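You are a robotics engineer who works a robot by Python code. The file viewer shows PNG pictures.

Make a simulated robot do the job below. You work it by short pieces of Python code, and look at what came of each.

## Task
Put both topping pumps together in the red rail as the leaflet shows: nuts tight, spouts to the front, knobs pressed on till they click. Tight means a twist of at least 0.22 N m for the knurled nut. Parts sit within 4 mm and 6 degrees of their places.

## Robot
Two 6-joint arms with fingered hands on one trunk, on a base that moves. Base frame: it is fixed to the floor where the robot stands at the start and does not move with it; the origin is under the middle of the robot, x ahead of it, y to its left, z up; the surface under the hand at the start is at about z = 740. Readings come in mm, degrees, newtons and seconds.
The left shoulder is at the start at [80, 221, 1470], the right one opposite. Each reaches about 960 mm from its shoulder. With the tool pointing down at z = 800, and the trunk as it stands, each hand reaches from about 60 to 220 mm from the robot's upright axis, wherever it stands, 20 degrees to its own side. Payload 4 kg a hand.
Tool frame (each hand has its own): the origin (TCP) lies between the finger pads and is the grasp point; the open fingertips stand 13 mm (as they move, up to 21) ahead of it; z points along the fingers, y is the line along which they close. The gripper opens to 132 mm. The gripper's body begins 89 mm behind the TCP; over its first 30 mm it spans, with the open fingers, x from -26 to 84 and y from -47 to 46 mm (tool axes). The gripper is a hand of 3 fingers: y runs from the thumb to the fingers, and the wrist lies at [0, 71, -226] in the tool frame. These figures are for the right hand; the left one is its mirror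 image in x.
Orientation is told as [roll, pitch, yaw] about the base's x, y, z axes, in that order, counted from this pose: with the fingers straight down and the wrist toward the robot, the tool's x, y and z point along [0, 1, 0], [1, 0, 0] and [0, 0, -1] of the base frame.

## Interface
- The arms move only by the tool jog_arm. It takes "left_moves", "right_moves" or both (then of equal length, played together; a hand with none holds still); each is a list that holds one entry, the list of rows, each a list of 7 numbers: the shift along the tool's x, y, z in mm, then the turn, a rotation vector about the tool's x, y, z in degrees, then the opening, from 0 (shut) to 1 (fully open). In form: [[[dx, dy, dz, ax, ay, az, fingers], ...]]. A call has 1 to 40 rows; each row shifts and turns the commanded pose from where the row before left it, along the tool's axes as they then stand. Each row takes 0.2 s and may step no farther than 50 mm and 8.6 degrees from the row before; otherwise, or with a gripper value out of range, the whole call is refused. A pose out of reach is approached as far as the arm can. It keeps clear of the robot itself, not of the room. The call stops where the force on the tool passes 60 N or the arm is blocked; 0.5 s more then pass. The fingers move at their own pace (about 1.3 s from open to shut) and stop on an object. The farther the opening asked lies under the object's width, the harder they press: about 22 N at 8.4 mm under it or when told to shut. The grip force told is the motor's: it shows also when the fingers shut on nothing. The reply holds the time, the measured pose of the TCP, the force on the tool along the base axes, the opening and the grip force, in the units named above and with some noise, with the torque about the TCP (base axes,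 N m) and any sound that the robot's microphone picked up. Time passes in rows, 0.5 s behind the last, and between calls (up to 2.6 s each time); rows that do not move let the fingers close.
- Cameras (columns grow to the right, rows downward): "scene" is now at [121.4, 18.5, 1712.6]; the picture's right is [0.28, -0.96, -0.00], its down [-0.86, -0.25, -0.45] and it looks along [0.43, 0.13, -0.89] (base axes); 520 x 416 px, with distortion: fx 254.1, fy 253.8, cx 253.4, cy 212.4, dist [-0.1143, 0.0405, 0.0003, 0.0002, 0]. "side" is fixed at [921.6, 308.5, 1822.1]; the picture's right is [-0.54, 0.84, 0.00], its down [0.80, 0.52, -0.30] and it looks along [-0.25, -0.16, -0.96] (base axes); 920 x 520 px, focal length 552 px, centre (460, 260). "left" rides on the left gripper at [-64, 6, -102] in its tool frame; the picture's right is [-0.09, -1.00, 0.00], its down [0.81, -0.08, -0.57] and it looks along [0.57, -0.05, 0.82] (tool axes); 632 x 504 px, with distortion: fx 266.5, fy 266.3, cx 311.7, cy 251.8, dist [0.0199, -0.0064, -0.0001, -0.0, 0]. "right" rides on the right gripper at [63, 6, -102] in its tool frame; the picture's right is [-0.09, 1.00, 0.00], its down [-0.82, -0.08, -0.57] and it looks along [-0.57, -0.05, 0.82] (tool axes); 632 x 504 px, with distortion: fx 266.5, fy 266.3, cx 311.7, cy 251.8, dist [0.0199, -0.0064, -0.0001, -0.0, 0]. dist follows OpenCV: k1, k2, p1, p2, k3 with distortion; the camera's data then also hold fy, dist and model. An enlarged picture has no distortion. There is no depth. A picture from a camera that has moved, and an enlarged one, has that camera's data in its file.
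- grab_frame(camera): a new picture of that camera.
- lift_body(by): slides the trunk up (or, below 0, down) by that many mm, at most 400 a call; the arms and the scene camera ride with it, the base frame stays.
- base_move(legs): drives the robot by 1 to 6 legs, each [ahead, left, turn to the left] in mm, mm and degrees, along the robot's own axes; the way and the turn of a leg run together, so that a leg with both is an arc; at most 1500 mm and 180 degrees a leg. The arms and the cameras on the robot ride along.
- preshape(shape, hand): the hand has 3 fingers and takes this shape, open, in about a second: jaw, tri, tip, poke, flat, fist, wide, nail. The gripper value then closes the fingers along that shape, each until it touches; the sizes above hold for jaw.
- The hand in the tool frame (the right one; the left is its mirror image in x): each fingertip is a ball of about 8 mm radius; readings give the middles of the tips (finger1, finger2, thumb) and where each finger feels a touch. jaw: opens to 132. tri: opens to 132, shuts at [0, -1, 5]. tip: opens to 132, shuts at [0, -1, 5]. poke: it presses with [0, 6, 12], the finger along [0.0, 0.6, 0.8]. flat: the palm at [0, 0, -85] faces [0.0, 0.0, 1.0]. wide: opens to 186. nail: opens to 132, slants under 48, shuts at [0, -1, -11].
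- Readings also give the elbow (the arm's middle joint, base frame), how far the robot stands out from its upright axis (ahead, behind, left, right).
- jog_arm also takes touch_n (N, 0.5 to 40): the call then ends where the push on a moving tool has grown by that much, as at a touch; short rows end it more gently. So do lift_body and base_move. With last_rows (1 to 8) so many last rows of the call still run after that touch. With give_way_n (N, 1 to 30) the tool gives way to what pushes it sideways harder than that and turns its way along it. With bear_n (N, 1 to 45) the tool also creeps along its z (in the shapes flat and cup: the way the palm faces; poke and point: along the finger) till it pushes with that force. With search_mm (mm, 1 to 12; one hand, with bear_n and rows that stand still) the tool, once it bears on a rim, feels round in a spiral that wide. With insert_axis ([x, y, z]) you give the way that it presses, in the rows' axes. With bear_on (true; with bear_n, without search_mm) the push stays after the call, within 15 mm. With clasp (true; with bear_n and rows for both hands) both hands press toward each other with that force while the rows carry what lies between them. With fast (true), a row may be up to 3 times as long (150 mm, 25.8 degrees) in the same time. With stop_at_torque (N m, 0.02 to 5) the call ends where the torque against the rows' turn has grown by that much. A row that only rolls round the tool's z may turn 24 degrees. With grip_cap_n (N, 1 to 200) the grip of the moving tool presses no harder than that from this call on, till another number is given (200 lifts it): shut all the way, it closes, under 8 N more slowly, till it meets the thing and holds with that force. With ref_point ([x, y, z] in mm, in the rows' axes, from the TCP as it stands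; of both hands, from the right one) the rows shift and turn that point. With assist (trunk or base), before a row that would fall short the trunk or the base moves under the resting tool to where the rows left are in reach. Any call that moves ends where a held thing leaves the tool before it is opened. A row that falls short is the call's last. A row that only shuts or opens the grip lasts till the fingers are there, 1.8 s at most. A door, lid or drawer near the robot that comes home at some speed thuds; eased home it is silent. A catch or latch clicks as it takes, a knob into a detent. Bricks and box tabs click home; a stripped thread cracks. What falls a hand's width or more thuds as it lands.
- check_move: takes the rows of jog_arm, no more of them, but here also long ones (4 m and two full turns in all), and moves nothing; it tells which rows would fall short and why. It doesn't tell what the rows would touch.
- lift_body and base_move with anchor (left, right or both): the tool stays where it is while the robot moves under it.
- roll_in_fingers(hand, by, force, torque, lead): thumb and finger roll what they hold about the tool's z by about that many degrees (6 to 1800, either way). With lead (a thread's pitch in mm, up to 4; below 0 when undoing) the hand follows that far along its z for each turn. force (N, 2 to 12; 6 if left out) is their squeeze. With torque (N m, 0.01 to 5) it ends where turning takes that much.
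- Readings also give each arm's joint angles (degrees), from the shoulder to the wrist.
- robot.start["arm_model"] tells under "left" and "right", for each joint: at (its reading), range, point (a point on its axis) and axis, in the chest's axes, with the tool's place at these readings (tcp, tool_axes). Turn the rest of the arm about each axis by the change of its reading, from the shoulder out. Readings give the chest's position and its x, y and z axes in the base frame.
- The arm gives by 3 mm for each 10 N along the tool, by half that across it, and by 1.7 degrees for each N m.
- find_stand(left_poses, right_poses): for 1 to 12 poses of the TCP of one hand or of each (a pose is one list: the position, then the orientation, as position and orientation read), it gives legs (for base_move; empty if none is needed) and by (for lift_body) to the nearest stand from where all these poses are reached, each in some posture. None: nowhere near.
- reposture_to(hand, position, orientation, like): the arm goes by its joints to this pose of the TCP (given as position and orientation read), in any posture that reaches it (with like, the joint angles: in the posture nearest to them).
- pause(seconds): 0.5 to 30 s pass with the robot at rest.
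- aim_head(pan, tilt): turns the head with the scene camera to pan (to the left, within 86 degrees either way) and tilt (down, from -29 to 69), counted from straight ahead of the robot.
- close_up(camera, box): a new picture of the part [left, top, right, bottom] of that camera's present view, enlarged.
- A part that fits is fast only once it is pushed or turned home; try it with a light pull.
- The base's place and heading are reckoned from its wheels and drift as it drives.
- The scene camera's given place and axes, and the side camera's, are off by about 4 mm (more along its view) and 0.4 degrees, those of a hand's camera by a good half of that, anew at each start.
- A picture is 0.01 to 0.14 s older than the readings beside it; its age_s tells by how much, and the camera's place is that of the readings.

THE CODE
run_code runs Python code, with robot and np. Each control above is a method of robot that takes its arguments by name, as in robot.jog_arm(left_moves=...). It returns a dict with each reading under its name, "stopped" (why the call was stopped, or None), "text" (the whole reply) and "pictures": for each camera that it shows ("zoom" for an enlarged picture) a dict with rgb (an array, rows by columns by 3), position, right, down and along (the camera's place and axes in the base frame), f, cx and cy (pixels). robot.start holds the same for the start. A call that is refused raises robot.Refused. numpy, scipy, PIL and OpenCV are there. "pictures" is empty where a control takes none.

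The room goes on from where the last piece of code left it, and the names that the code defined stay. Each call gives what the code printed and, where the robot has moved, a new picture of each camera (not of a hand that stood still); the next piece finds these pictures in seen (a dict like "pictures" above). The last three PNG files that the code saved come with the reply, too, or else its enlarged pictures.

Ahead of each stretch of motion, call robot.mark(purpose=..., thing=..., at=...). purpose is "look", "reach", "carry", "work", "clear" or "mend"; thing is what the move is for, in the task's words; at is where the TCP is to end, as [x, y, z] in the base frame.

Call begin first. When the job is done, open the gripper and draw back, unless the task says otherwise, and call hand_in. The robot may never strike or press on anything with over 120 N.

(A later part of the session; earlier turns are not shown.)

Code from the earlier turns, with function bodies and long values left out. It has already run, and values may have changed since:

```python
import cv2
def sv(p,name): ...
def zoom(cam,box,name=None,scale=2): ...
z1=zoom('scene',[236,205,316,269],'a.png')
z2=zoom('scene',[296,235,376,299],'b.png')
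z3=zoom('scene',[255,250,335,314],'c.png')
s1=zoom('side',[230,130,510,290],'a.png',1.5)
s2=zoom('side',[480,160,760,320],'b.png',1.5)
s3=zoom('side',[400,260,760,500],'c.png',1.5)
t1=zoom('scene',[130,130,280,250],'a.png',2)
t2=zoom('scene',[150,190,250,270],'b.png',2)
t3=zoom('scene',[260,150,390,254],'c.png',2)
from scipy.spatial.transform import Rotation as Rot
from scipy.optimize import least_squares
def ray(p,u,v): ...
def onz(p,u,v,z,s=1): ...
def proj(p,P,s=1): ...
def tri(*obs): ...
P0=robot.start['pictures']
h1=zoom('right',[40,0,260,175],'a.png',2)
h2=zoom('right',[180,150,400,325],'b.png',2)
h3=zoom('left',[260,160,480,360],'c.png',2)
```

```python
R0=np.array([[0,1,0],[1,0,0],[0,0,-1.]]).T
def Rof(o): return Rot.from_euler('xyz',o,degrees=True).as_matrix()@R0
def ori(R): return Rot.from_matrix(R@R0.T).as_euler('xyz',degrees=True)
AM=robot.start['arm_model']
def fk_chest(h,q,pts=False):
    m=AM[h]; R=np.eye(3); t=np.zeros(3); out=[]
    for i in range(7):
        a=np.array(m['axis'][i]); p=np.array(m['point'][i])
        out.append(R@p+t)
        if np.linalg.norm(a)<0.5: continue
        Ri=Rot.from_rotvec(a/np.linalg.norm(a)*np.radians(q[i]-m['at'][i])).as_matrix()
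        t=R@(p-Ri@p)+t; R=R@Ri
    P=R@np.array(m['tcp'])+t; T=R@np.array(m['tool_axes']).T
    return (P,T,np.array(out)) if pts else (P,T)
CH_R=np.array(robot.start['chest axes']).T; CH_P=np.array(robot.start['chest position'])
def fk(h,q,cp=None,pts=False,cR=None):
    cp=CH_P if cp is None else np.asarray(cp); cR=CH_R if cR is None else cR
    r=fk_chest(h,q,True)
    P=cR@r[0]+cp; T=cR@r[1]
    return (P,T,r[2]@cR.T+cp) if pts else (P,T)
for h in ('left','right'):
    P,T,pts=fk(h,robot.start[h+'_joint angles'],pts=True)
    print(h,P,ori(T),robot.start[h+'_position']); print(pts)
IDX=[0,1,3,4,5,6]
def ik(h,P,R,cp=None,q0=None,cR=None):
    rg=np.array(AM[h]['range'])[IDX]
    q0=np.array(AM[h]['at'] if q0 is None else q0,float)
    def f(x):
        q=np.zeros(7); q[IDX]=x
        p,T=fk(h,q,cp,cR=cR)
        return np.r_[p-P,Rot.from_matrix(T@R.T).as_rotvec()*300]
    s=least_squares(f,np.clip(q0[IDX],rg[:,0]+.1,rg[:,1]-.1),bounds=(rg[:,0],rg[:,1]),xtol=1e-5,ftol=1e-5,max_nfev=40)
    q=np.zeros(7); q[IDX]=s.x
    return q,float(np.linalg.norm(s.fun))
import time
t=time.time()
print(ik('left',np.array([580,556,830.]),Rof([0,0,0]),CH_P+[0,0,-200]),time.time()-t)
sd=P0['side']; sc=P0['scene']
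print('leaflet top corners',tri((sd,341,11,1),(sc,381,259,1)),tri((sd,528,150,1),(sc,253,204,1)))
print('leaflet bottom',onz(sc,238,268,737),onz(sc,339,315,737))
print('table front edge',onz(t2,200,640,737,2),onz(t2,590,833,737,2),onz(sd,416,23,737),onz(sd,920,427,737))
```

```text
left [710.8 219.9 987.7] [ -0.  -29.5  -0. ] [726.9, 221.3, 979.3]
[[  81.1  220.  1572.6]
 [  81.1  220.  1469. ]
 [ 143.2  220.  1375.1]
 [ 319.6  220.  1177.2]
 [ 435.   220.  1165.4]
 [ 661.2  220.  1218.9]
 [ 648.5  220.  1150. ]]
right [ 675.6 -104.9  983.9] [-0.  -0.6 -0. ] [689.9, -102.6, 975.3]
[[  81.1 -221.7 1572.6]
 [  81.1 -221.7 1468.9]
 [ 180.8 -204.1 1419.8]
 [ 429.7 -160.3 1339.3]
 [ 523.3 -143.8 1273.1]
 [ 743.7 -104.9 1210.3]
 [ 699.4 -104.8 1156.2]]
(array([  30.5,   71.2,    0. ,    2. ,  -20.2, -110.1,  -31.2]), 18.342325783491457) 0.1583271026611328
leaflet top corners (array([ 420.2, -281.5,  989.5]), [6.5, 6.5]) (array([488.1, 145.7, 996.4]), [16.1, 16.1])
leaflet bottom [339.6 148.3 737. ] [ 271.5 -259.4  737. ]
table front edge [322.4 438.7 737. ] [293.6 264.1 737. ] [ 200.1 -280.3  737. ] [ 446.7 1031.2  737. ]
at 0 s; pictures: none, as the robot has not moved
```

```python
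last=robot.start
def pose(h,r=None):
    r=last if r is None else r
    return np.array(r[h+'_position'],float),Rof(r[h+'_orientation'])
def tips(h,r=None):
    r=last if r is None else r
    P,R=pose(h,r); return np.array(r[h+'_fingertips'])@R.T+P
print('right tips in s1',proj(s1,tips('right'),1.5))
print('left tips in s3',proj(s3,tips('left'),1.5))
print('right tips in t3',proj(t3,tips('right'),2))
print('left tips in t1',proj(t1,tips('left'),2))
print('lidA corner',tri((h2,452,169,2),(s1,612,283,1.5)),tri((h2,452,169,2),(t3,523,580,2)))
print('lidA corner',tri((h2,952,217,2),(s1,427,451,1.5)),tri((h2,952,217,2),(t3,586,422,2)))
print('tube',tri((h1,421,614,2),(s1,838,163,1.5)),tri((h1,421,614,2),(t3,363,518,2)))
print('ball L',tri((h3,357,624,2),(s3,606,525,1.5)),tri((h3,357,624,2),(t1,559,186,2)))
print('ball R',tri((h3,443,478,2),(s3,522,428,1.5)))
print(robot.check_move(left_moves=[[[0,0,100,0,0,0,1]]])['text'])
print(robot.find_stand(left_poses=[[582,556,830,0,0,-10],[590,420,850,0,0,-10]],right_poses=[[755,180,830,0,0,-10]]))
```

```text
right tips in s1 [[392.4 399.1]
 [336.3 360. ]
 [622.4  51.3]]
left tips in s3 [[267.6 189.2]
 [313.6 216.9]
 [430.7  16.4]]
right tips in t3 [[553.9  90.6]
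 [606.2 103.7]
 [532.2 357.3]]
left tips in t1 [[871.7  10.3]
 [828.6   2.9]
 [784.8 269.6]]
lidA corner (array([ 603.7, -179.7,  669.5]), [3.8, 3.8]) (array([ 620.3, -152.3,  751.9]), [2.1, 2.1])
lidA corner (array([ 730.2, -181.5,  721.3]), [1.7, 1.7]) (array([ 728.4, -173. ,  749.3]), [1.1, 1.1])
tube (array([576.1, -47.8, 887.9]), [3.7, 3.7]) (array([566.3, -52.2, 878.6]), [1.5, 1.5])
ball L (array([811.2, 445.6, 768.2]), [2.9, 2.9]) (array([803.4, 436.8, 777.5]), [1.8, 1.8])
ball R (array([790.8, 378.8, 767.9]), [3.1, 3.1])
left hand would fall short: row 1 (row 1: the arm is stretched; short by 15.0 mm and 0.0 degrees; the last pose is in reach with the trunk moved by -50.0 mm; with assist the robot looks for a place from which the rows are in reach)
left fingertips at the last pose, as now bent (base frame): [[841.0, 209.0, 922.0], [841.0, 233.0, 922.0], [709.0, 221.0, 851.0]]
{'stopped': None, 'text': 'legs: None\nby: None', 'legs': None, 'by': None, 'pictures': {}}
at 0 s; pictures: scene, side
```

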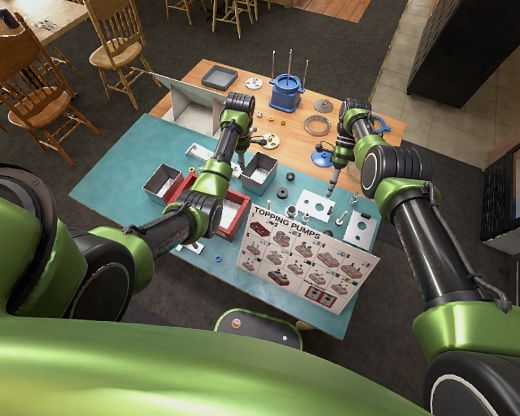

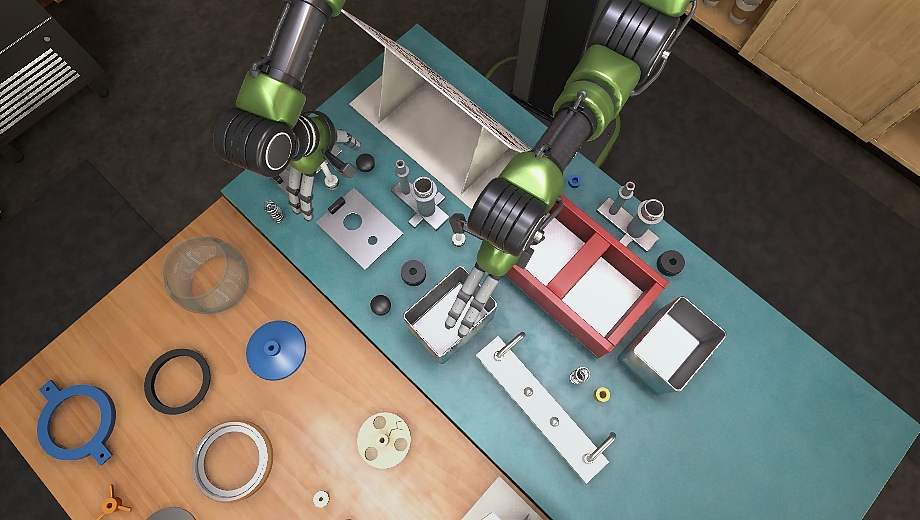

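```python
TILT=Rot.from_euler('y',0.87,degrees=True).as_matrix()
def fk2(h,q,dz=0,base=(0,0,0),pts=False):
    P,T,pp=fk(h,q,CH_P+[0,0,dz],True)
    B=Rot.from_euler('z',base[2],degrees=True).as_matrix()@TILT; b=np.array([base[0],base[1]+1.5,2.])
    return (B@P+b,B@T,pp@B.T+b) if pts else (B@P+b,B@T)
# analytic-ish fast IK: wrist centre then wrist angles
def prep(h):
    m=AM[h]; P,T,pp=fk_chest(h,m['at'],True)
    return T.T@(pp[5]-P), T.T@np.array(m['axis'][6])
for h in ('left','right'): print(h,prep(h), fk2(h,robot.start[h+'_joint angles'])[0])
def rod(a,t):
    K=np.array([[0,-a[2],a[1]],[a[2],0,-a[0]],[-a[1],a[0],0]]); return np.eye(3)+np.sin(t)*K+(1-np.cos(t))*K@K
class Arm:
    def __init__(s,h):
        s.h=h; q=np.zeros(7)
        s.P,s.T,s.pp=fk(h,q,CH_P,True)
        m=AM[h]; R=np.eye(3); ax=[]
        for i in range(7):
            a=np.array(m['axis'][i],float)
            if np.linalg.norm(a)<.5: ax.append(a); continue
            a/=np.linalg.norm(a); ax.append(CH_R@R@a); R=R@rod(a,np.radians(-m['at'][i]))
        s.ax=np.array(ax); s.w=s.T.T@(s.pp[5]-s.P); s.rg=np.array(m['range'])
A_={h:Arm(h) for h in ('left','right')}
for h in A_:
    print(h);print(np.round(A_[h].ax,3).tolist());print(A_[h].pp);print(A_[h].P,np.round(A_[h].T,3).tolist())
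```

```text
left (array([   0.1,   70.7, -225.7]), array([ 0. ,  0.6, -0.8])) [725.7 221.4 978.7]
right (array([   0. ,   70.6, -225.7]), array([ 0. , -0.6,  0.8])) [ 690.4 -103.4  975.5]
left
[[0.0, -0.0, 1.0], [-0.0, -1.0, 0.0], [0.0, 0.0, 0.0], [-0.0, -1.0, 0.0], [0.0, 0.0, 1.0], [0.0, -1.0, 0.0], [0.0, 0.0, 1.0]]
[[  81.1  220.  1572.6]
 [  81.1  220.  1469. ]
 [  81.1  220.  1356.4]
 [ 119.   220.  1094. ]
 [  80.9  220.   984.5]
 [  81.   220.   751.9]
 [  81.   220.   681.9]]
[171.9 219.9 533.6] [[-0.0, 0.766, 0.643], [1.0, -0.0, 0.0], [0.0, 0.643, -0.766]]
right
[[-0.0, 0.0, -1.0], [0.0, -1.0, 0.0], [0.0, 0.0, 0.0], [0.0, -1.0, 0.0], [0.0, -0.0, -1.0], [-0.0, -1.0, 0.0], [0.0, -0.0, -1.0]]
[[  81.1 -221.7 1572.6]
 [  81.1 -221.7 1468.9]
 [  81.1 -221.7 1356.4]
 [ 119.  -221.7 1093.9]
 [  81.1 -221.8  984.5]
 [  81.2 -221.8  752. ]
 [  81.2 -221.7  682. ]]
[ 172.1 -221.8  533.7] [[0.0, 0.766, 0.643], [1.0, -0.0, -0.0], [-0.0, 0.643, -0.766]]
at 0 s; pictures: none, as the robot has not moved
```

```python
def Rz(d): 
    t=np.radians(d); return np.array([[np.cos(t),-np.sin(t),0],[np.sin(t),np.cos(t),0],[0,0,1]])
def Rny(d):
    t=-np.radians(d); return np.array([[np.cos(t),0,np.sin(t)],[0,1,0],[-np.sin(t),0,np.cos(t)]])
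def wrap(a): return (a+180)%360-180
def aik(h,P,R,dz=0,base=(0,0,0),flip=False):
    A=A_[h]; sg=1 if h=='left' else -1
    B=Rz(base[2])@TILT; b=np.array([base[0],base[1]+1.5,2.])
    P=B.T@(np.asarray(P,float)-b); R=B.T@R
    W=P+R@A.w; S=A.pp[1]+[0,0,dz]; d=W-S
    a0=np.degrees(np.arctan2(d[1],d[0])); r=np.hypot(d[0],d[1]); z=d[2]
    L1=np.hypot(37.9,375); L2=np.hypot(38,342); D=np.hypot(r,z)
    c=(D*D-L1*L1-L2*L2)/(2*L1*L2)
    short=max(0,D-(L1+L2)*0.994)
    g=np.arccos(np.clip(c,-1,1))
    a1=np.arctan2(37.9,375); a2=np.arctan2(-38,342)
    q3=np.degrees(g+a1-a2)
    q1=np.degrees(np.arctan2(r,-z)-np.arctan2(L2*np.sin(g),L1+L2*np.cos(g))-a1)
    M=(Rz(a0)@Rny(q1+q3)).T@R@A.T.T   # = Rz(a4) Rny(q5) Rz(a6)
    b5=np.arccos(np.clip(M[2,2],-1,1))  # Ry(b5), q5=-b5
    a4=np.degrees(np.arctan2(M[1,2],M[0,2])); a6=np.degrees(np.arctan2(M[2,1],-M[2,0])); q5=-np.degrees(b5)
    if flip: a4=wrap(a4+180); a6=wrap(a6+180); q5=-q5
    q=np.array([sg*a0,q1,0,q3,sg*a4,q5,sg*a6])
    mar=min(np.min(np.minimum(q-A.rg[:,0],A.rg[:,1]-q)[IDX]), ((L1+L2)-D)/3)
    E=B@(S+Rz(a0)@Rny(q1)@np.array([37.9,0,-375]))+b
    return q,mar,E,B@W+b
for h in ('left','right'):
    P,R=pose(h); print(aik(h,P,R))
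pts={'jarL':(582,556,830),'jarR':(755,180,830),'wellL':(562,410,870),'wellR':(537,272,870),'bodyL':(420,390,850),'bodyR':(583,6,850),'ballL':(810,444,765),'springL':(695,455,790),'spoutL':(830,520,780),'lidA':(680,-150,750),'lidB':(660,-330,750),'springR':(750,-290,790),'pistR':(630,-215,810),'pistL':(620,105,810),'knobR':(570,-170,750),'knobL':(790,30,750),'nutR':(714,60,750),'nutL':(450,480,750),'blue':(355,236,745)}
def rng(h,P,dz,base=(0,0,0),m=3):
    ok=[y for y in range(-180,180,10) if aik(h,P,Rof([0,0,y]),dz,base)[1]>m]
    out=[];
    for y in ok:
        if out and y-out[-1][1]==10: out[-1][1]=y
        else: out.append([y,y])
    return out
for dz in (-100,-200,-300):
    print('dz',dz)
    for k,P in pts.items(): print('  ',k,'L',rng('left',P,dz),'R',rng('right',P,dz))
```

```text
(array([  -0. ,   33.7,    0. ,   69.5,   -0. , -113.8,   -0.1]), np.float64(1.2381818172462715), array([ 338.7,  221.5, 1175.2]), array([ 680.9,  221.5, 1211.3]))
(array([ -10.1,   62. ,    0. ,   14.5,    7.1, -115.4,   11. ]), np.float64(-0.3666642064927146), array([ 444.8, -159. , 1322. ]), array([ 761.7, -102.3, 1200.6]))
dz -100
   jarL L [[-180, -160], [-130, -10], [80, 170]] R []
   jarR L [[-170, -110], [110, 160]] R []
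   wellL L [[-180, -170], [-140, -70], [110, 170]] R []
   wellR L [[-160, -90], [100, 170]] R [[-180, -150], [-120, -50], [150, 170]]
   bodyL L [[-180, -170], [-140, -70], [120, 170]] R [[-170, -130], [-110, -70]]
   bodyR L [[-180, -100], [60, 140], [170, 170]] R [[-180, -170], [-140, -50], [100, 170]]
   ballL L [] R []
   springL L [[-180, -170], [-150, -90], [140, 170]] R []
   spoutL L [] R []
   lidA L [] R [[-160, -80], [100, 170]]
   lidB L [] R [[-180, -90], [70, 160]]
   springR L [] R [[-170, -130], [120, 160]]
   pistR L [[110, 130], [150, 170]] R [[-170, -70], [70, 170]]
   pistL L [[-180, -80], [50, 150]] R [[-180, -160], [-140, -50], [120, 170]]
   knobR L [[-180, -150], [70, 130], [150, 170]] R [[-160, -50], [70, 170]]
   knobL L [] R []
   nutR L [[-180, -150], [120, 150]] R []
   nutL L [[-180, -160], [-130, -30], [100, 170]] R []
   blue L [[-170, -70], [80, 170]] R [[-180, -130], [-110, 40], [80, 170]]
dz -200
   jarL L [[-180, -160], [-130, -50], [120, 170]] R []
   jarR L [[-170, -80], [80, 160]] R []
   wellL L [[-180, -180], [-140, -90], [130, 170]] R []
   wellR L [[-160, -110], [120, 170]] R [[-180, -150], [-120, -20], [120, 170]]
   bodyL L [[-180, -170], [-140, -90], [140, 170]] R [[-180, -130], [-100, -40], [160, 170]]
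   bodyR L [[-180, -120], [80, 140], [170, 170]] R [[-180, -170], [-140, -70], [120, 170]]
   ballL L [] R []
   springL L [[-180, -170], [-140, -50], [100, 170]] R []
   spoutL L [] R []
   lidA L [[-180, -160], [100, 130], [160, 170]] R [[-160, -60], [70, 170]]
   lidB L [] R [[-180, -80], [60, 150]]
   springR L [] R [[-170, -90], [80, 160]]
   pistR L [[-180, -150], [70, 130], [150, 170]] R [[-160, -90], [90, 170]]
   pistL L [[-180, -100], [80, 150]] R [[-180, -160], [-130, -40], [100, 170]]
   knobR L [[-180, -110], [30, 130], [150, 170]] R [[-160, -80], [90, 170]]
   knobL L [[-180, -180], [150, 150]] R []
   nutR L [[-180, -100], [70, 150]] R [[-180, -170], [-140, -90], [140, 170]]
   nutL L [[-180, -160], [-130, -50], [130, 170]] R []
   blue L [[-160, -90], [100, 170]] R [[-180, -130], [-110, -20], [140, 170]]
dz -300
   jarL L [[-180, -160], [-130, -70], [140, 170]] R []
   jarR L [[-170, -90], [80, 160]] R [[-160, -160], [-140, -130]]
   wellL L [[-180, -180], [-140, -110], [150, 170]] R []
   wellR L [[-150, -140], [160, 160]] R [[-180, -150], [-120, -50], [140, 170]]
   bodyL L [[-180, -170], [-130, -130]] R [[-180, -130], [-100, -20], [150, 170]]
   bodyR L [[-180, -140], [100, 140]] R [[-180, -170], [-140, -100], [140, 170]]
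   ballL L [[-180, -180], [-150, -130], [170, 170]] R []
   springL L [[-180, -170], [-140, -60], [110, 170]] R []
   spoutL L [] R []
   lidA L [[-180, -130], [70, 130], [160, 170]] R [[-160, -80], [100, 170]]
   lidB L [] R [[-180, -100], [80, 150]]
   springR L [] R [[-170, -80], [70, 160]]
   pistR L [[-180, -130], [50, 130], [160, 170]] R [[-160, -110], [110, 160]]
   pistL L [[-170, -120], [100, 150]] R [[-180, -170], [-130, -60], [130, 170]]
   knobR L [[-180, -120], [40, 130], [160, 170]] R [[-160, -100], [110, 170]]
   knobL L [[-180, -140], [110, 150]] R [[-180, -170], [-150, -120], [160, 170]]
   nutR L [[-180, -90], [60, 150]] R [[-180, -170], [-140, -70], [120, 170]]
   nutL L [[-180, -160], [-130, -80], [150, 170]] R []
   blue L [[-120, -120], [120, 130]] R [[-180, -140], [-100, -40], [160, 170]]
at 0 s; pictures: none, as the robot has not moved
```

```python
h4=zoom('right',[210,0,430,200],'a.png',2)
h5=zoom('left',[380,90,632,380],'b.png',2)
s4=zoom('side',[320,0,560,215],'c.png',1.5)
```

```text
at 0 s; pictures: a.png, b.png, c.png
```

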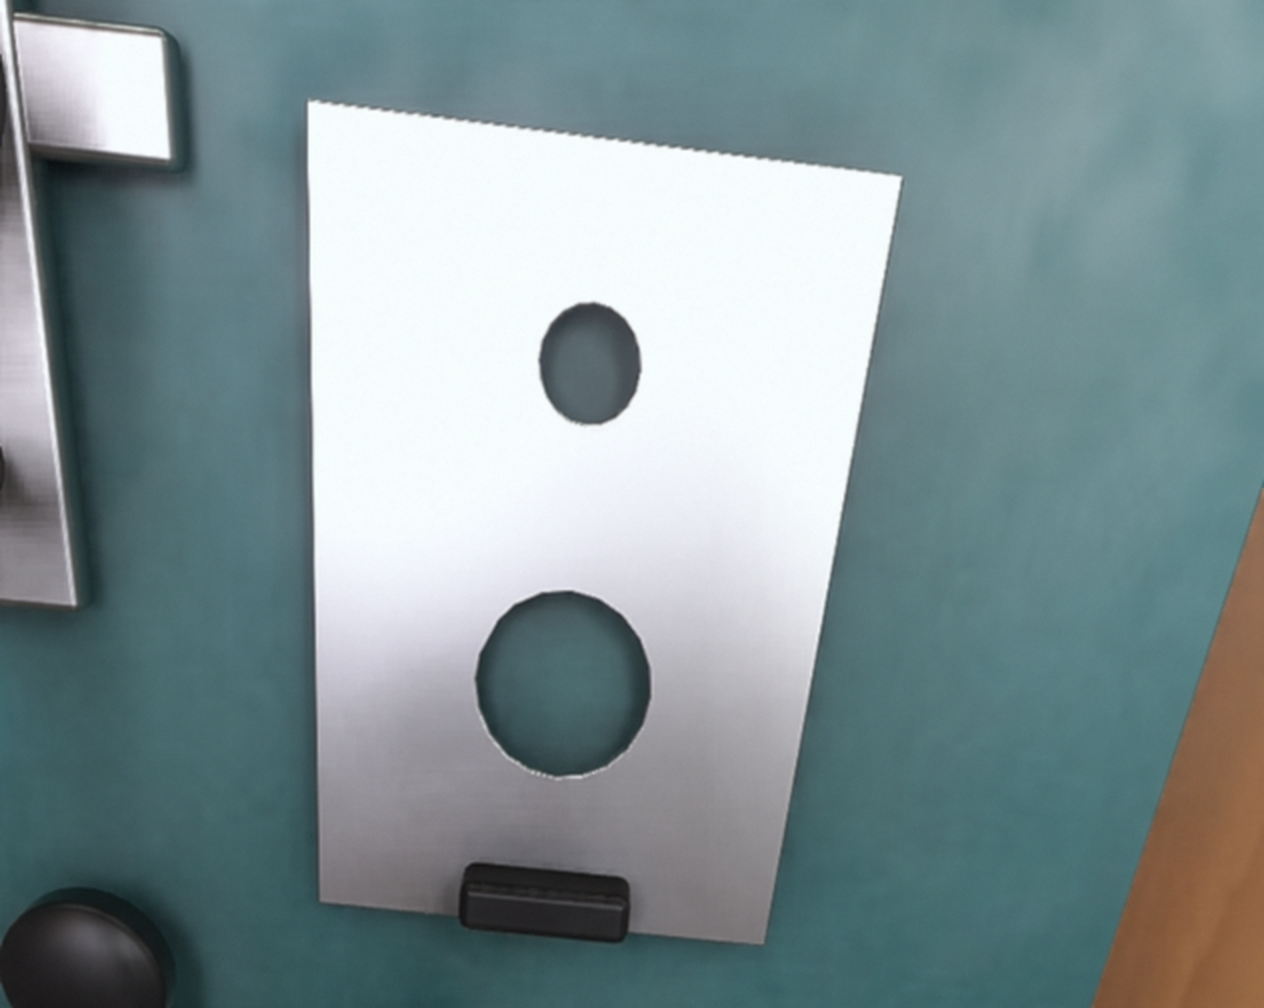

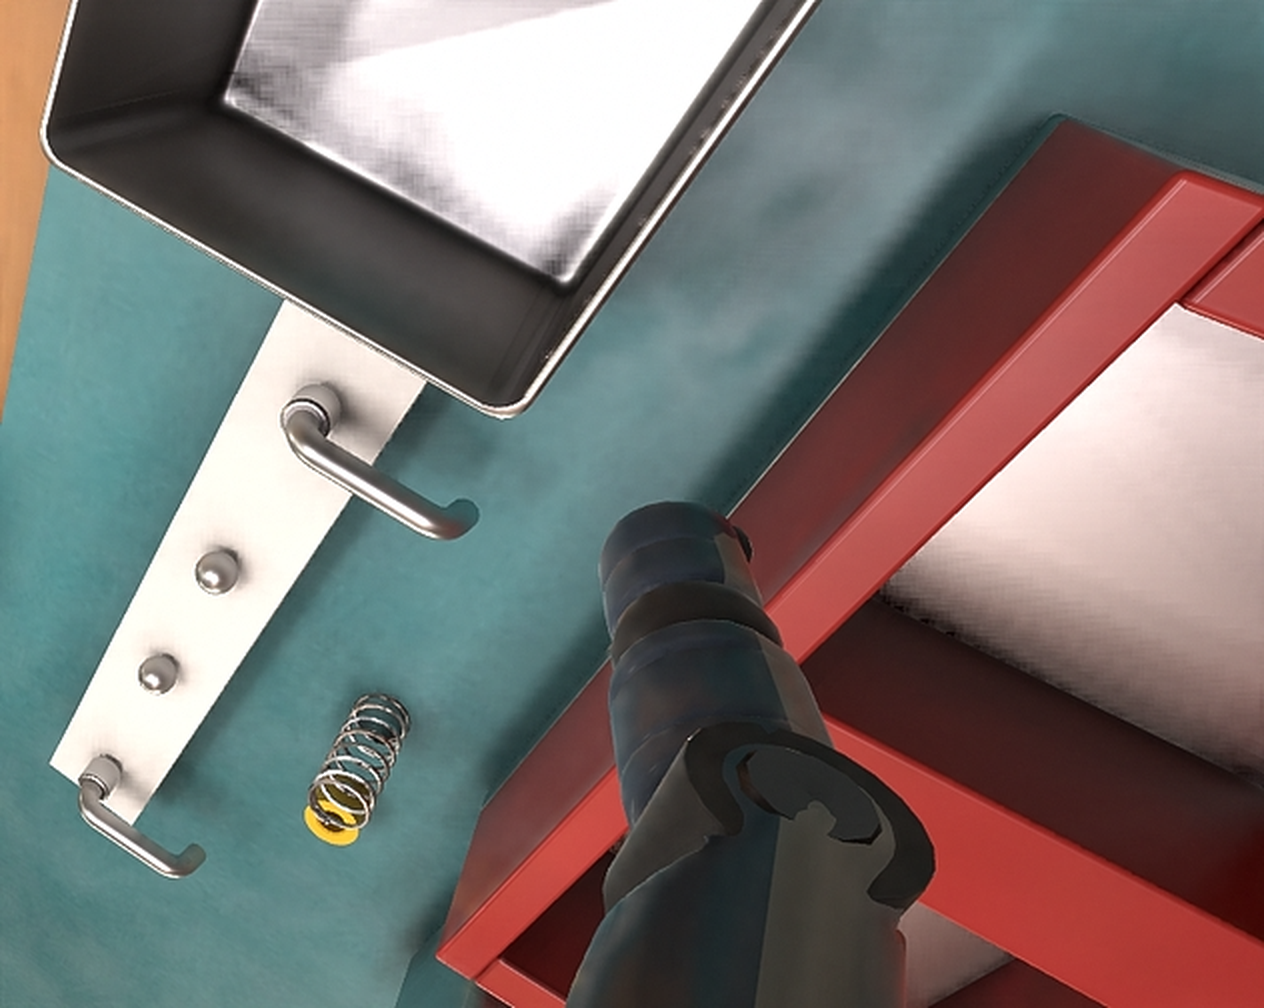

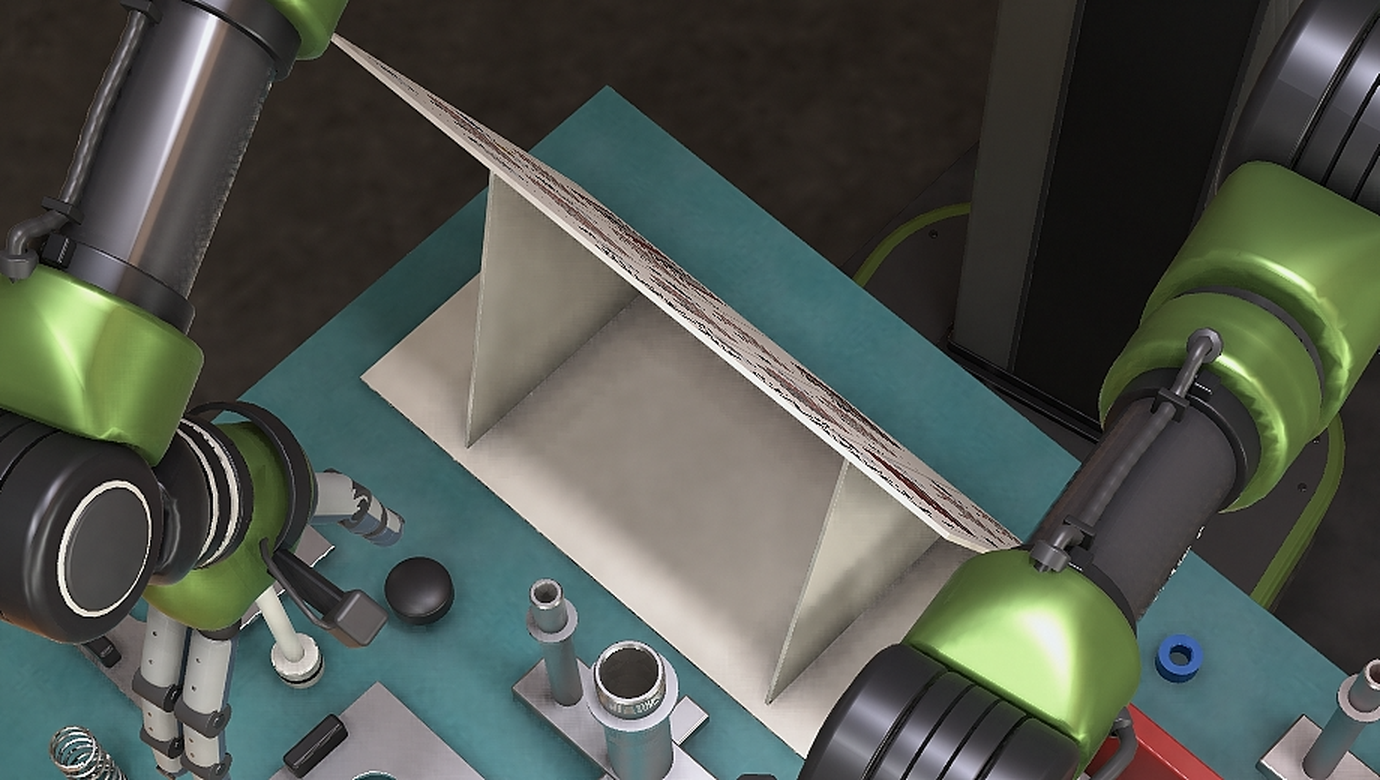

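```python
CAL={c:np.zeros(6) for c in ('scene','side','left','right')}
STAND={0:np.zeros(3)}
for p,c in [(s1,'side'),(s2,'side'),(s3,'side'),(s4,'side'),(t1,'scene'),(t2,'scene'),(t3,'scene'),(z1,'scene'),(z2,'scene'),(z3,'scene'),(h1,'right'),(h2,'right'),(h4,'right'),(h3,'left'),(h5,'left')]:
    p['cam']=c; p['stand']=0; p['s']=1.5 if c=='side' else 2
for c in P0: P0[c]['cam']=c; P0[c]['stand']=0; P0[c]['s']=1
def cor(p,cal=None,stand=None):
    cal=CAL if cal is None else cal; stand=STAND if stand is None else stand
    c=cal[p['cam']]; C=np.stack([p['right'],p['down'],p['along']],1).astype(float)
    U,_,V=np.linalg.svd(C); C=U@V
    pos=np.asarray(p['position'],float)+C@c[:3]; C=C@Rot.from_rotvec(np.radians(c[3:])).as_matrix()
    st=stand[p['stand'] if p['cam']!='side' else 0]
    if np.any(st):
        Z=Rz(st[2]); c0=np.array([600,250,0.]); pos=Z@(pos-c0)+c0+[st[0],st[1],0]; C=Z@C
    q=dict(p); q.update(position=pos,right=C[:,0],down=C[:,1],along=C[:,2]); return q
def PR(p,P): return proj(cor(p),P,p['s'])
def OZ(p,u,v,z): return onz(cor(p),u,v,z,p['s'])
def TRI(*obs): return tri(*[(cor(p),u,v,p['s']) for p,u,v in obs])
OBS={
'lA1':[(s1,666,681),(t3,338,322),(h4,902,177)],
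'lA2':[(s1,427,451),(t3,586,422),(h4,765,944),(h2,952,217)],
'lA3':[(s1,612,283),(t3,523,580),(h4,320,901),(h2,452,169)],
'lA4':[(s1,852,504),(h4,308,100)],
'lAbig':[(s1,605.5,446),(t3,461,461),(h4,563,686)],
'lAsm':[(s1,702.5,537),(t3,360,418),(h4,590,364)],
'lB1':[(t3,730,485),(h2,887,533)],
'lB2':[(t3,927,562),(h2,833,846)],
'lB3':[(t3,855,801),(h2,314,808)],
'lB4':[(t3,649,712),(h2,285,484),(s1,552,101)],
'lBbig':[(t3,801,606),(h2,656,687)],
'lBsm':[(t3,769,700),(h2,431,670)],
'tubeR':[(s1,838,163),(t3,363,518),(h1,421,614)],
'cylR':[(s1,950,271),(t3,244,477)],
'plR':[(s1,794,292),(h1,974,690)],
'pistRtop':[(t3,673,494),(h2,493,614)],
'nutR':[(s1,899,688),(t3,175,342)],
'blue':[(s2,471,100),(t2,715,701)],
'yellow':[(s3,764,436),(t1,441,283),(h3,608,838)],
'ballL':[(s3,606,525),(t1,559,186),(h3,357,624)],
'ballR':[(s3,522,428),(h3,443,478)],
'rack1':[(s3,712,726),(t1,458,99),(h3,202,752)],
'railBL':[(s3,787,299),(t1,434,301),(h5,437,957)],
'railFL':[(s3,979,74),(t1,272,519),(s2,930,600)],
'railBR':[(t1,843,474),(h5,1180,173)],
'leafTL':[(s4,947,539),(z1,205,-3)],
'tabFR':[(s4,608,86),(P0['scene'],344,341)],
}
LEVEL=[['lA1','lA2','lA3','lA4','lAbig','lAsm'],['lB1','lB2','lB3','lB4','lBbig','lBsm'],['ballL','ballR'],['railBL','railFL','railBR']]
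FIX={}
def ba(OBS,LEVEL=(),FIX={},free_st=(),verbose=True):
    names=list(OBS); cams=list(CAL); ns=len(free_st)
    X0=[TRI(*OBS[n])[0] if len(OBS[n])>1 and n not in FIX else np.array(FIX[n][0],float) for n in names]
    x0=np.r_[np.concatenate([CAL[c] for c in cams]),np.concatenate([STAND[s] for s in free_st]) if ns else [],np.ravel(X0)]
    sig={'scene':[3,3,5,.3,.3,.3],'side':[3,3,5,.3,.3,.3],'left':[1.5,1.5,2.5,.2,.2,.2],'right':[1.5,1.5,2.5,.2,.2,.2]}
    pics={}
    for i,n in enumerate(names):
        for p,u,v in OBS[n]: pics.setdefault(id(p),[p,[],[]]); pics[id(p)][1].append(i); pics[id(p)][2].append((u,v))
    def unpack(x):
        cal={c:x[6*i:6*i+6] for i,c in enumerate(cams)}; st=dict(STAND)
        for j,s in enumerate(free_st): st[s]=x[24+3*j:27+3*j]
        return cal,st,x[24+3*ns:].reshape(-1,3)
    def res(x,rep=False):
        cal,st,X=unpack(x); r=[]
        for p,ii,uv in pics.values():
            q=cor(p,cal,st); e=proj(q,X[ii],p['s'])-np.array(uv)
            d=(X[ii]-q['position'])@q['along']; k=d/(p['f']*p['s'])
            sg=np.sqrt((1.3*p['s']/2*k if p['s']>1 else 0.8*k)**2+0.3**2)
            r.append((e*(k/sg)[:,None]).ravel())
            if rep:
                for i,ee,kk in zip(ii,e,k):
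                    if np.linalg.norm(ee)*kk>1.0: print('  resid',names[i],p['cam'],np.round(ee*kk,1))
        for c in cams: r.append(cal[c]/sig[c])
        for s in free_st: r.append(st[s]/[15,15,1.5])
        for L in LEVEL:
            z=X[[names.index(n) for n in L if n in names],2]; r.append((z-z.mean())/0.3)
        for n,(P,s) in FIX.items():
            if n in names: r.append((X[names.index(n)]-P)/s)
        return np.concatenate(r)
    s=least_squares(res,x0,loss='soft_l1',f_scale=2,x_scale=1.0)
    cal,st,X=unpack(s.x)
    for c in cams: CAL[c]=cal[c].copy()
    for k in free_st: STAND[k]=st[k].copy()
    res(s.x,True)
    if verbose:
        for c in cams: print(c,np.round(CAL[c],2).tolist())
        print(STAND,'cost',s.cost)
    return dict(zip(names,X))
X=ba(OBS,LEVEL)
for n in X: print(n,X[n])
print('right tips in s1',PR(s1,tips('right')))
```

```text
resid tabFR scene [-3.4  0.4]
scene [0.2, -0.05, -0.09, 0.16, -0.24, 0.3]
side [3.08, 0.65, -0.95, 0.43, 0.01, 0.11]
left [-0.93, -0.64, -3.83, -0.12, -0.11, -0.09]
right [-0.45, -0.93, 1.74, 0.1, -0.02, -0.01]
{0: array([0., 0., 0.])} cost 12.592089643407894
lA1 [754.8 -23.4 753. ]
lA2 [ 726.8 -168.9  753.1]
lA3 [ 620.2 -148.6  753. ]
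lA4 [648.4  -2.7 753. ]
lAbig [ 683.7 -105.5  753. ]
lAsm [695.1 -46.8 753.1]
lB1 [ 709.  -250.   753.3]
lB2 [ 689.1 -356.4  753.4]
lB3 [ 542.8 -329.1  753.4]
lB4 [ 563.2 -222.9  753.3]
lBbig [ 645.4 -293.7  753.3]
lBsm [ 586.6 -282.6  753.4]
tubeR [567.  -50.4 878.5]
cylR [578.2   9.1 869.4]
plR [580.9 -79.5 752.6]
pistRtop [ 634.8 -195.8  852.6]
nutR [707.9  63.1 766.3]
blue [352.9 237.7 754.4]
yellow [714.7 495.2 765. ]
ballL [807.3 441.8 776. ]
ballR [787.  375.5 776.1]
rack1 [867.  543.7 768.6]
railBL [656.9 458.8 835.8]
railFL [485.  491.2 835.9]
railBR [604.5 176.3 835.9]
leafTL [489.6 136.1 999.6]
tabFR [ 186.9 -280.4  738.1]
right tips in s1 [[383.5 419.3]
 [327.6 380.5]
 [613.4  72.3]]
at 0 s; pictures: none, as the robot has not moved
```

```python
TH=-10.55
ex=Rz(TH)[:,0]; ey=Rz(TH)[:,1]; ez=np.array([0,0,1.])
RC=(X['railFL']+X['railBR'])/2
print('rail centre',RC)
TZ=744
print('bodyL cyl',OZ(s2,856,233,869.4),'tube',OZ(s2,740,126,878.5),'nutL',OZ(s2,947,494,766.3))
print('springL top',TRI((s3,700,371),(h3,621,808)),'springR top',TRI((t3,763,360),(h2,1120,620)),TRI((s1,204,372),(h2,1120,620)))
print('knobR',TRI((s1,667,154),(h2,183,256)),'knobL',TRI((s3,42,145),(t3,236,220)))
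print('pistL',OZ(t3,68,412,852.6),OZ(s1,1122,535,TZ+14))
print('spoutR',TRI((s3,424,312),(h3,571,256)),'spoutL',TRI((s3,714,646),(h3,268,783)))
print('leaflet',TRI((s4,332,35),(P0['scene'],381.5,259)),OZ(s4,361,378,TZ+3),OZ(sc,238,268,TZ),OZ(sc,339,315,TZ))
for n,o in dict(jL1=((s3,1022,118),(t1,231,471)),jL2=((s3,1166,240),(t1,99,405)),jL3=((s3,1013,427),(t1,238,240)),jR1=((s3,303,19),(t1,914,381)),jR2=((s3,117,183),(t1,1022,219)),jR4=((s3,421,143),(t1,777,313))).items(): print(n,TRI(*o))
print('base front',OZ(sc,260,311,250),OZ(sc,215,322,250),OZ(sc,302,338,250))
```

```text
rail centre [544.8 333.7 835.9]
bodyL cyl [383.6 397.1 869.4] tube [372.7 338.7 878.5] nutL [409.8 490.1 766.3]
springL top (array([709.8, 441.8, 801.2]), [0.2, 0.2]) springR top (array([ 757.4, -244.5,  804. ]), [0.8, 0.8]) (array([ 757.2, -244.4,  803. ]), [0.1, 0.1])
knobR (array([ 561. , -159.1,  764.2]), [0.6, 0.6]) knobL (array([798.5,  47.9, 766. ]), [0.2, 0.2])
pistL [599.7 101.8 852.6] [600.2 102.2 758. ]
spoutR (array([762.1, 294.5, 783.4]), [0.3, 0.3]) spoutL (array([830.5, 522.3, 783.7]), [1.1, 1.1])
leaflet (array([ 414.9, -275. , 1003.2]), [4.6, 4.6]) [ 457.4 -281.3  747. ] [339.6 153.1 744. ] [ 270.4 -251.2  744. ]
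jL1 (array([501.7, 519.4, 851.5]), [0.0, 0.0])
jL2 (array([521.8, 614.9, 852.5]), [0.1, 0.1])
jL3 (array([656.7, 588.1, 852.2]), [0.2, 0.2])
jR1 (array([669.2, 150.8, 851.5]), [0.9, 0.9])
jR2 (array([803.9, 116.3, 852.8]), [0.5, 0.5])
jR4 (array([694.5, 244.6, 851.6]), [0.9, 0.9])
base front [254.   34.6 250. ] [130.8 252.7 250. ] [ 179.8 -215.8  250. ]
at 0 s; pictures: none, as the robot has not moved
```

```python
LT0=np.array([489.6,136.1,1001.]); LT1=LT0-422*ey; LB0=np.array([339.6,160,744.]); LB1=LB0-422*ey
LEAF=np.array([ (LT0*(1-a)+LT1*a)*(1-b)+(LB0*(1-a)+LB1*a)*b for a in np.linspace(0,1,22) for b in (0,.1,.2,.35,.5,.75)])
def segd(Pts,a,b):
    d=b-a; t=np.clip((Pts-a)@d/(d@d+1e-9),0,1); return np.linalg.norm(Pts-a-t[:,None]*d,axis=1).min()
def caps(h,P,R,E,W):
    sg=1 if h=='right' else -1
    T=lambda v:P+R@np.array(v,float)
    return [(E,E,72),(E,W,48),(W,W,62),(W,T([0,10,-130]),48),(T([0,0,-120]),T([0,0,-60]),48),(T([sg*68,6,-108]),T([sg*20,20,-150]),24)]
def clear(h,P,R,E,W,Pts=LEAF):
    return min(segd(Pts,a,b)-r for a,b,r in caps(h,np.asarray(P,float),R,E,W))
def score(h,P,yaw,dz,base):
    R=Rof([0,0,yaw]); q,m,E,W=aik(h,P,R,dz,base)
    if m<0: return m
    return min(m,clear(h,P,R,E,W)/3)
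wL=RC+70*ey; wR=RC-70*ey
def at(p,z): return np.array([p[0],p[1],z])
cL=wL+19*ex; cR=wR+19*ex
YS=np.arange(-180,180,10)-0.5
ANY=None
ops={'jarL':('left',(579,554,846),at(wL,850),0,[-100.5,79.5]),
'jarR':('any',(749,180,846),at(wR,850),0,[-100.5,79.5]),
'bodyL':('left',(384,397,862),at(cL,868),-90,ANY),
'bodyR':('any',(578,9,862),at(cR,868),-90,ANY),
'ballL':('left',(807,442,780),at(cL,895),ANY,ANY),
'springR':('right',(757,-244,795),at(cR,910),ANY,ANY),
'pistR':('right',(635,-196,840),at(cR,910),ANY,ANY),
'lidA':('right',(675,-153,765),at(wL+68*ex,875),90,[-100.5,79.5,-10.5,169.5]),
'lidB':('right',(693,-302,765),at(wR+68*ex,875),0,[-100.5,79.5,-10.5,169.5]),
'nutR':('any',(708,63,760),at(cR,875),ANY,ANY),
'nutL':('left',(410,490,760),at(cL,875),ANY,ANY),
'spoutL':('left',(830,522,785),at(wL-41*ex,895),0,[-105,75]),
'blue':('any',(353,238,755),at(cL,900),ANY,ANY),
'knobL':('any',(798,48,760),at(cL,925),ANY,ANY),
'knobR':('right',(561,-159,760),at(cR,925),ANY,ANY)}
DZ=[110,50,0,-60,-120,-180]
from functools import lru_cache
def evalstand(base,verbose=False):
    out={}
    @lru_cache(None)
    def best(h,P,y):
        return max((score(h,P,y,dz,base),dz) for dz in DZ)
    for n,(hh,A,B,rot,ys) in ops.items():
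        bb=(-99,)
        for h in (('left','right') if hh=='any' else (hh,)):
            for y in (YS[::2] if ys is None else ys):
                a=best(h,tuple(A),float(y))
                if a[0]<=bb[0]: continue
                b=best(h,tuple(B),float(wrap(y+(rot or 0))))
                c=(round(min(a[0],b[0]),1),h,y,a[1],b[1])
                if c[0]>bb[0]: bb=c
        out[n]=bb
    return out
t=time.time()
for base in [(0,0,0),(80,150,-10.5),(130,200,-10.5),(130,120,-10.5),(170,160,-10.5)]:
    o=evalstand(base); print(base,time.time()-t)
    for n in o: print('   ',n,*o[n])
```

```text
(0, 0, 0) 1.2399566173553467
    jarL 37.3 left -100.5 -120 0
    jarR 8.1 left 79.5 -180 50
    bodyL 41.3 left -120.5 110 0
    bodyR 19.3 right -80.5 0 -120
    ballL -3.1 left -180.5 -180 110
    springR 6.4 right 139.5 -120 -180
    pistR 20.1 right -100.5 0 -120
    lidA -15.5 right 169.5 0 -180
    lidB 7.2 right -100.5 -120 -120
    nutR 3.9 left -160.5 -60 110
    nutL 38.9 left 159.5 -60 0
    spoutL -25.8 left -105 -180 50
    blue 13.2 left -140.5 110 110
    knobL 1.6 left 159.5 -180 50
    knobR 5.6 right -40.5 0 -120
(80, 150, -10.5) 2.4644908905029297
    jarL 41.1 left -100.5 50 110
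    jarR 23.0 left 79.5 -60 110
    bodyL 32.7 left -120.5 110 110
    bodyR 21.4 right -80.5 50 50
    ballL 33.5 left 139.5 -180 110
    springR 10.7 right -180.5 -60 110
    pistR 19.3 right -100.5 0 50
    lidA 7.4 right 79.5 -60 -180
    lidB 3.9 right -100.5 -120 0
    nutR 14.8 left 59.5 -120 110
    nutL 41.9 left -120.5 50 110
    spoutL 19.2 left -105 -180 110
    blue 13.2 left -140.5 110 110
    knobL 12.6 left 119.5 -180 110
    knobR 6.9 right -40.5 0 50
(130, 200, -10.5) 3.826509952545166
    jarL 35.0 left -100.5 50 110
    jarR 24.4 left 79.5 -60 110
    bodyL 28.9 left -120.5 110 110
    bodyR 21.4 right -80.5 110 110
    ballL 40.5 left 139.5 -120 110
    springR 12.9 right 119.5 -60 110
    pistR 23.0 right -120.5 50 110
    lidA 9.8 right 79.5 0 -120
    lidB 9.2 right 169.5 0 50
    nutR 23.3 left 79.5 -180 110
    nutL 40.0 left 139.5 50 110
    spoutL 27.9 left -105 -180 110
    blue 13.2 left -160.5 110 110
    knobL 22.5 left 119.5 -180 110
    knobR 8.8 right -60.5 50 110
(130, 120, -10.5) 5.239204406738281
    jarL 45.5 left -100.5 50 110
    jarR 25.6 left 79.5 0 110
    bodyL 29.1 left -100.5 110 110
    bodyR 21.4 right -80.5 110 50
    ballL 36.7 left -120.5 -120 110
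    springR 13.5 right -180.5 0 110
    pistR 24.3 right -100.5 50 50
    lidA 10.1 right 79.5 0 -180
    lidB 9.1 right -100.5 -60 50
    nutR 17.0 left 99.5 0 110
    nutL 40.3 left -100.5 50 110
    spoutL 32.1 left -105 -180 110
    blue 13.2 left -180.5 110 110
    knobL 14.6 left 139.5 -60 110
    knobR 11.4 right -40.5 50 50
(170, 160, -10.5) 6.542868137359619
    jarL 40.5 left -100.5 50 110
    jarR 27.4 left 79.5 0 110
    bodyL 24.9 left -100.5 110 110
    bodyR 21.4 right -80.5 110 110
    ballL 38.7 left 139.5 -120 110
    springR 18.8 right 139.5 0 110
    pistR 23.5 right -160.5 110 110
    lidA 10.4 right 79.5 0 -60
    lidB 9.7 right 169.5 50 50
    nutR 22.3 left 79.5 -180 110
    nutL 37.8 left -120.5 110 110
    spoutL 36.0 left -105 -120 110
    blue 13.2 left -160.5 110 110
    knobL 20.4 left 119.5 -180 110
    knobR 10.9 right -40.5 50 110
at 0 s; pictures: none, as the robot has not moved
```

```python
def rng2(h,P,dz,base,m=5):
    ok=[y for y in range(-200,200,5) if score(h,P,y,dz,base)>m]
    out=[]
    for y in ok:
        if out and y-out[-1][1]==5: out[-1][1]=y
        else: out.append([y,y])
    return out
key={'jarL':('l',(579,554,846)),'jarR':('lr',(749,180,846)),'wL':('lr',at(cL,880)),'wR':('lr',at(cR,880)),'wLhi':('lr',at(cL,1000)),'wRhi':('lr',at(cR,1000)),'bodyL':('l',(384,397,862)),'bodyR':('lr',(578,9,862)),'ballL':('l',(807,442,780)),'spoutL':('l',(830,522,785)),'springR':('r',(757,-244,795)),'pistR':('r',(635,-196,840)),'pistL':('lr',(600,102,840)),'lidA':('lr',(675,-153,765)),'lidB':('r',(693,-302,765)),'lidLp':('lr',at(wL+68*ex,875)),'lidRp':('r',at(wR+68*ex,875)),'nutR':('lr',(708,63,760)),'nutL':('l',(410,490,760)),'blue':('lr',(353,238,755)),'yellow':('l',(715,495,760)),'knobL':('lr',(798,48,760)),'knobR':('r',(561,-159,760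))}
base=(150,130,-10.5)
for k,(hs,P) in key.items():
    for h in hs:
        h={'l':'left','r':'right'}[h]
        print(k,h,' | '.join(f"{dz}: {rng2(h,P,dz,base)}" for dz in (100,30,-40,-110)))
```

```text
jarL left 100: [[-200, -150], [-135, 10], [65, 195]] | 30: [[-200, -155], [-130, -25], [100, 195]] | -40: [[-200, -155], [-130, -45], [120, 195]] | -110: [[-200, -155], [-130, -60], [135, 195]]
jarR left 100: [[-190, -95], [60, 155], [170, 195]] | 30: [[-185, -60], [20, 150], [175, 195]] | -40: [[-185, -90], [55, 150], [175, 195]] | -110: [[-185, -105], [70, 150], [175, 195]]
jarR right 100: [] | 30: [[-195, -160], [-145, -110], [165, 195]] | -40: [[-200, -165], [-140, -70], [125, 195]] | -110: [[-70, -40], [95, 150]]
wL left 100: [[-200, -175], [-160, -45], [70, 185]] | 30: [[-200, -175], [-155, -65], [90, 185]] | -40: [[-200, -180], [-155, -80], [105, 180]] | -110: [[-200, -180], [-155, -95], [120, 180]]
wL right 100: [] | 30: [[-180, -135], [-115, -70], [180, 195]] | -40: [[-200, -140], [-115, -40], [145, 195]] | -110: [[-200, -140], [-115, -10], [120, 195]]
wR left 100: [[-185, -70], [45, 155], [175, 195]] | 30: [[-185, -90], [65, 155], [175, 195]] | -40: [[-185, -105], [80, 155], [175, 195]] | -110: [[-180, -120], [95, 155], [180, 195]]
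wR right 100: [[-200, -145], [-125, -20], [115, 195]] | 30: [[-200, -145], [-120, -10], [100, 195]] | -40: [[-200, -145], [-120, -30], [125, 195]] | -110: [[-200, -150], [-120, -45], [140, 195]]
wLhi left 100: [[-200, -180], [-155, -75], [100, 180]] | 30: [[-200, -180], [-155, -90], [115, 180]] | -40: [[-200, -190], [-140, -105], [130, 170]] | -110: []
wLhi right 100: [[-200, -140], [-115, -45], [155, 195]] | 30: [[-200, -140], [-115, -20], [125, 195]] | -40: [[-200, -140], [-110, -25], [135, 195]] | -110: [[-200, -145], [-110, -40], [150, 195]]
wRhi left 100: [[-185, -105], [75, 155], [175, 195]] | 30: [[-180, -120], [90, 155], [180, 195]] | -40: [[-140, -135], [105, 115]] | -110: []
wRhi right 100: [[-200, -145], [-120, -25], [120, 195]] | 30: [[-200, -145], [-120, -45], [135, 195]] | -40: [[-200, -150], [-120, -55], [150, 195]] | -110: [[-195, -150], [-115, -70], [165, 195]]
bodyL left 100: [[-200, -150], [-140, -5], [75, 195]] | 30: [[-200, -150], [-140, -40], [110, 195]] | -40: [[-200, -150], [-140, -60], [130, 195]] | -110: []
bodyR left 100: [[-200, 125], [140, 195]] | 30: [[-200, -110], [15, 120], [145, 195]] | -40: [[-200, -130], [35, 120], [145, 195]] | -110: [[-200, -175], [150, 185]]
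bodyR right 100: [[-200, -170], [-155, -20], [55, 190]] | 30: [[-200, -175], [-150, -50], [85, 185]] | -40: [[-200, -175], [-150, -70], [100, 185]] | -110: [[-200, -175], [-150, -150], [145, 185]]
ballL left 100: [] | 30: [[-200, -175], [-160, -100], [125, 185]] | -40: [[-200, -180], [-155, -50], [75, 180]] | -110: [[-200, -180], [-155, -50], [75, 180]]
spoutL left 100: [] | 30: [[-185, -170], [-150, -135], [175, 190]] | -40: [[-200, -170], [-150, -80], [120, 190]] | -110: [[-200, -175], [-150, -40], [80, 185]]
springR right 100: [] | 30: [[-185, -150], [120, 155], [175, 195]] | -40: [[-185, -100], [70, 155], [175, 195]] | -110: [[-80, -65], [40, 50]]
pistR right 100: [[-200, -200], [-185, -45], [20, 160], [175, 195]] | 30: [[-180, -65], [40, 155], [180, 195]] | -40: [[-110, -90], [65, 85]] | -110: []
pistL left 100: [[-200, 135], [155, 195]] | 30: [[-200, -95], [25, 135], [155, 195]] | -40: [[-200, -185], [45, 130], [155, 175]] | -110: [[60, 130]]
pistL right 100: [[-200, -160], [-145, -15], [70, 195]] | 30: [[-200, -165], [-140, -25], [80, 195]] | -40: [[-200, -200], [-75, -50], [105, 160]] | -110: []
lidA left 100: [] | 30: [] | -40: [[105, 120], [140, 150]] | -110: [[-160, -160], [55, 60]]
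lidA right 100: [[-200, -190], [-180, -160], [150, 170], [180, 195]] | 30: [[-160, -85], [70, 140]] | -40: [[-80, -45], [30, 65]] | -110: []
lidB right 100: [] | 30: [[-195, -145], [100, 150], [165, 195]] | -40: [[-135, -90], [45, 95]] | -110: []
lidLp left 100: [[-200, -180], [-160, -40], [60, 180]] | 30: [[-200, -180], [-160, -65], [85, 180]] | -40: [[-200, -180], [-160, -80], [100, 180]] | -110: [[-200, -185], [-155, -95], [115, 175]]
lidLp right 100: [] | 30: [[-155, -140], [-120, -105]] | -40: [[-195, -140], [-120, -60], [165, 195]] | -110: [[-200, -145], [-115, -35], [135, 195]]
lidRp right 100: [[-200, -145], [-130, -50], [140, 195]] | 30: [[-200, -150], [-125, 0], [85, 195]] | -40: [[-200, -150], [-125, -30], [115, 195]] | -110: [[-200, -150], [-125, -115], [130, 195]]
nutR left 100: [] | 30: [[-200, -135], [70, 140], [155, 195]] | -40: [[-115, -75], [10, 135]] | -110: [[30, 135]]
nutR right 100: [] | 30: [[-200, -170], [-155, -110], [150, 190]] | -40: [[-95, -60], [95, 120]] | -110: []
nutL left 100: [[-200, -135], [-125, 195]] | 30: [[-200, -135], [-120, 25], [80, 195]] | -40: [[-200, -135], [-120, -10], [115, 195]] | -110: [[-200, -135], [-120, -30], [135, 195]]
blue left 100: [[-200, 195]] | 30: [[-200, 120], [130, 195]] | -40: [[-200, -115], [5, 120], [130, 195]] | -110: [[-200, -140], [30, 120], [130, 195]]
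blue right 100: [[-200, -120], [-105, -15], [150, 195]] | 30: [[-200, -120], [-105, 195]] | -40: [[-200, -125], [-105, 10], [125, 195]] | -110: [[-200, -125], [-100, -10], [145, 195]]
yellow left 100: [[-190, -165], [-155, -125], [170, 195]] | 30: [[-200, -170], [-150, -50], [95, 190]] | -40: [[-200, -170], [-150, -20], [60, 190]] | -110: [[-200, -170], [-145, -50], [90, 190]]
knobL left 100: [] | 30: [] | -40: [[-200, -150], [90, 140], [160, 195]] | -110: [[-195, -195], [-120, -110], [50, 140], [165, 165]]
knobL right 100: [] | 30: [] | -40: [[-195, -175], [-155, -135], [165, 185]] | -110: [[-90, -90], [120, 120]]
knobR right 100: [[-105, -65], [50, 85]] | 30: [[-50, 30]] | -40: [] | -110: []
at 0 s; pictures: none, as the robot has not moved
```

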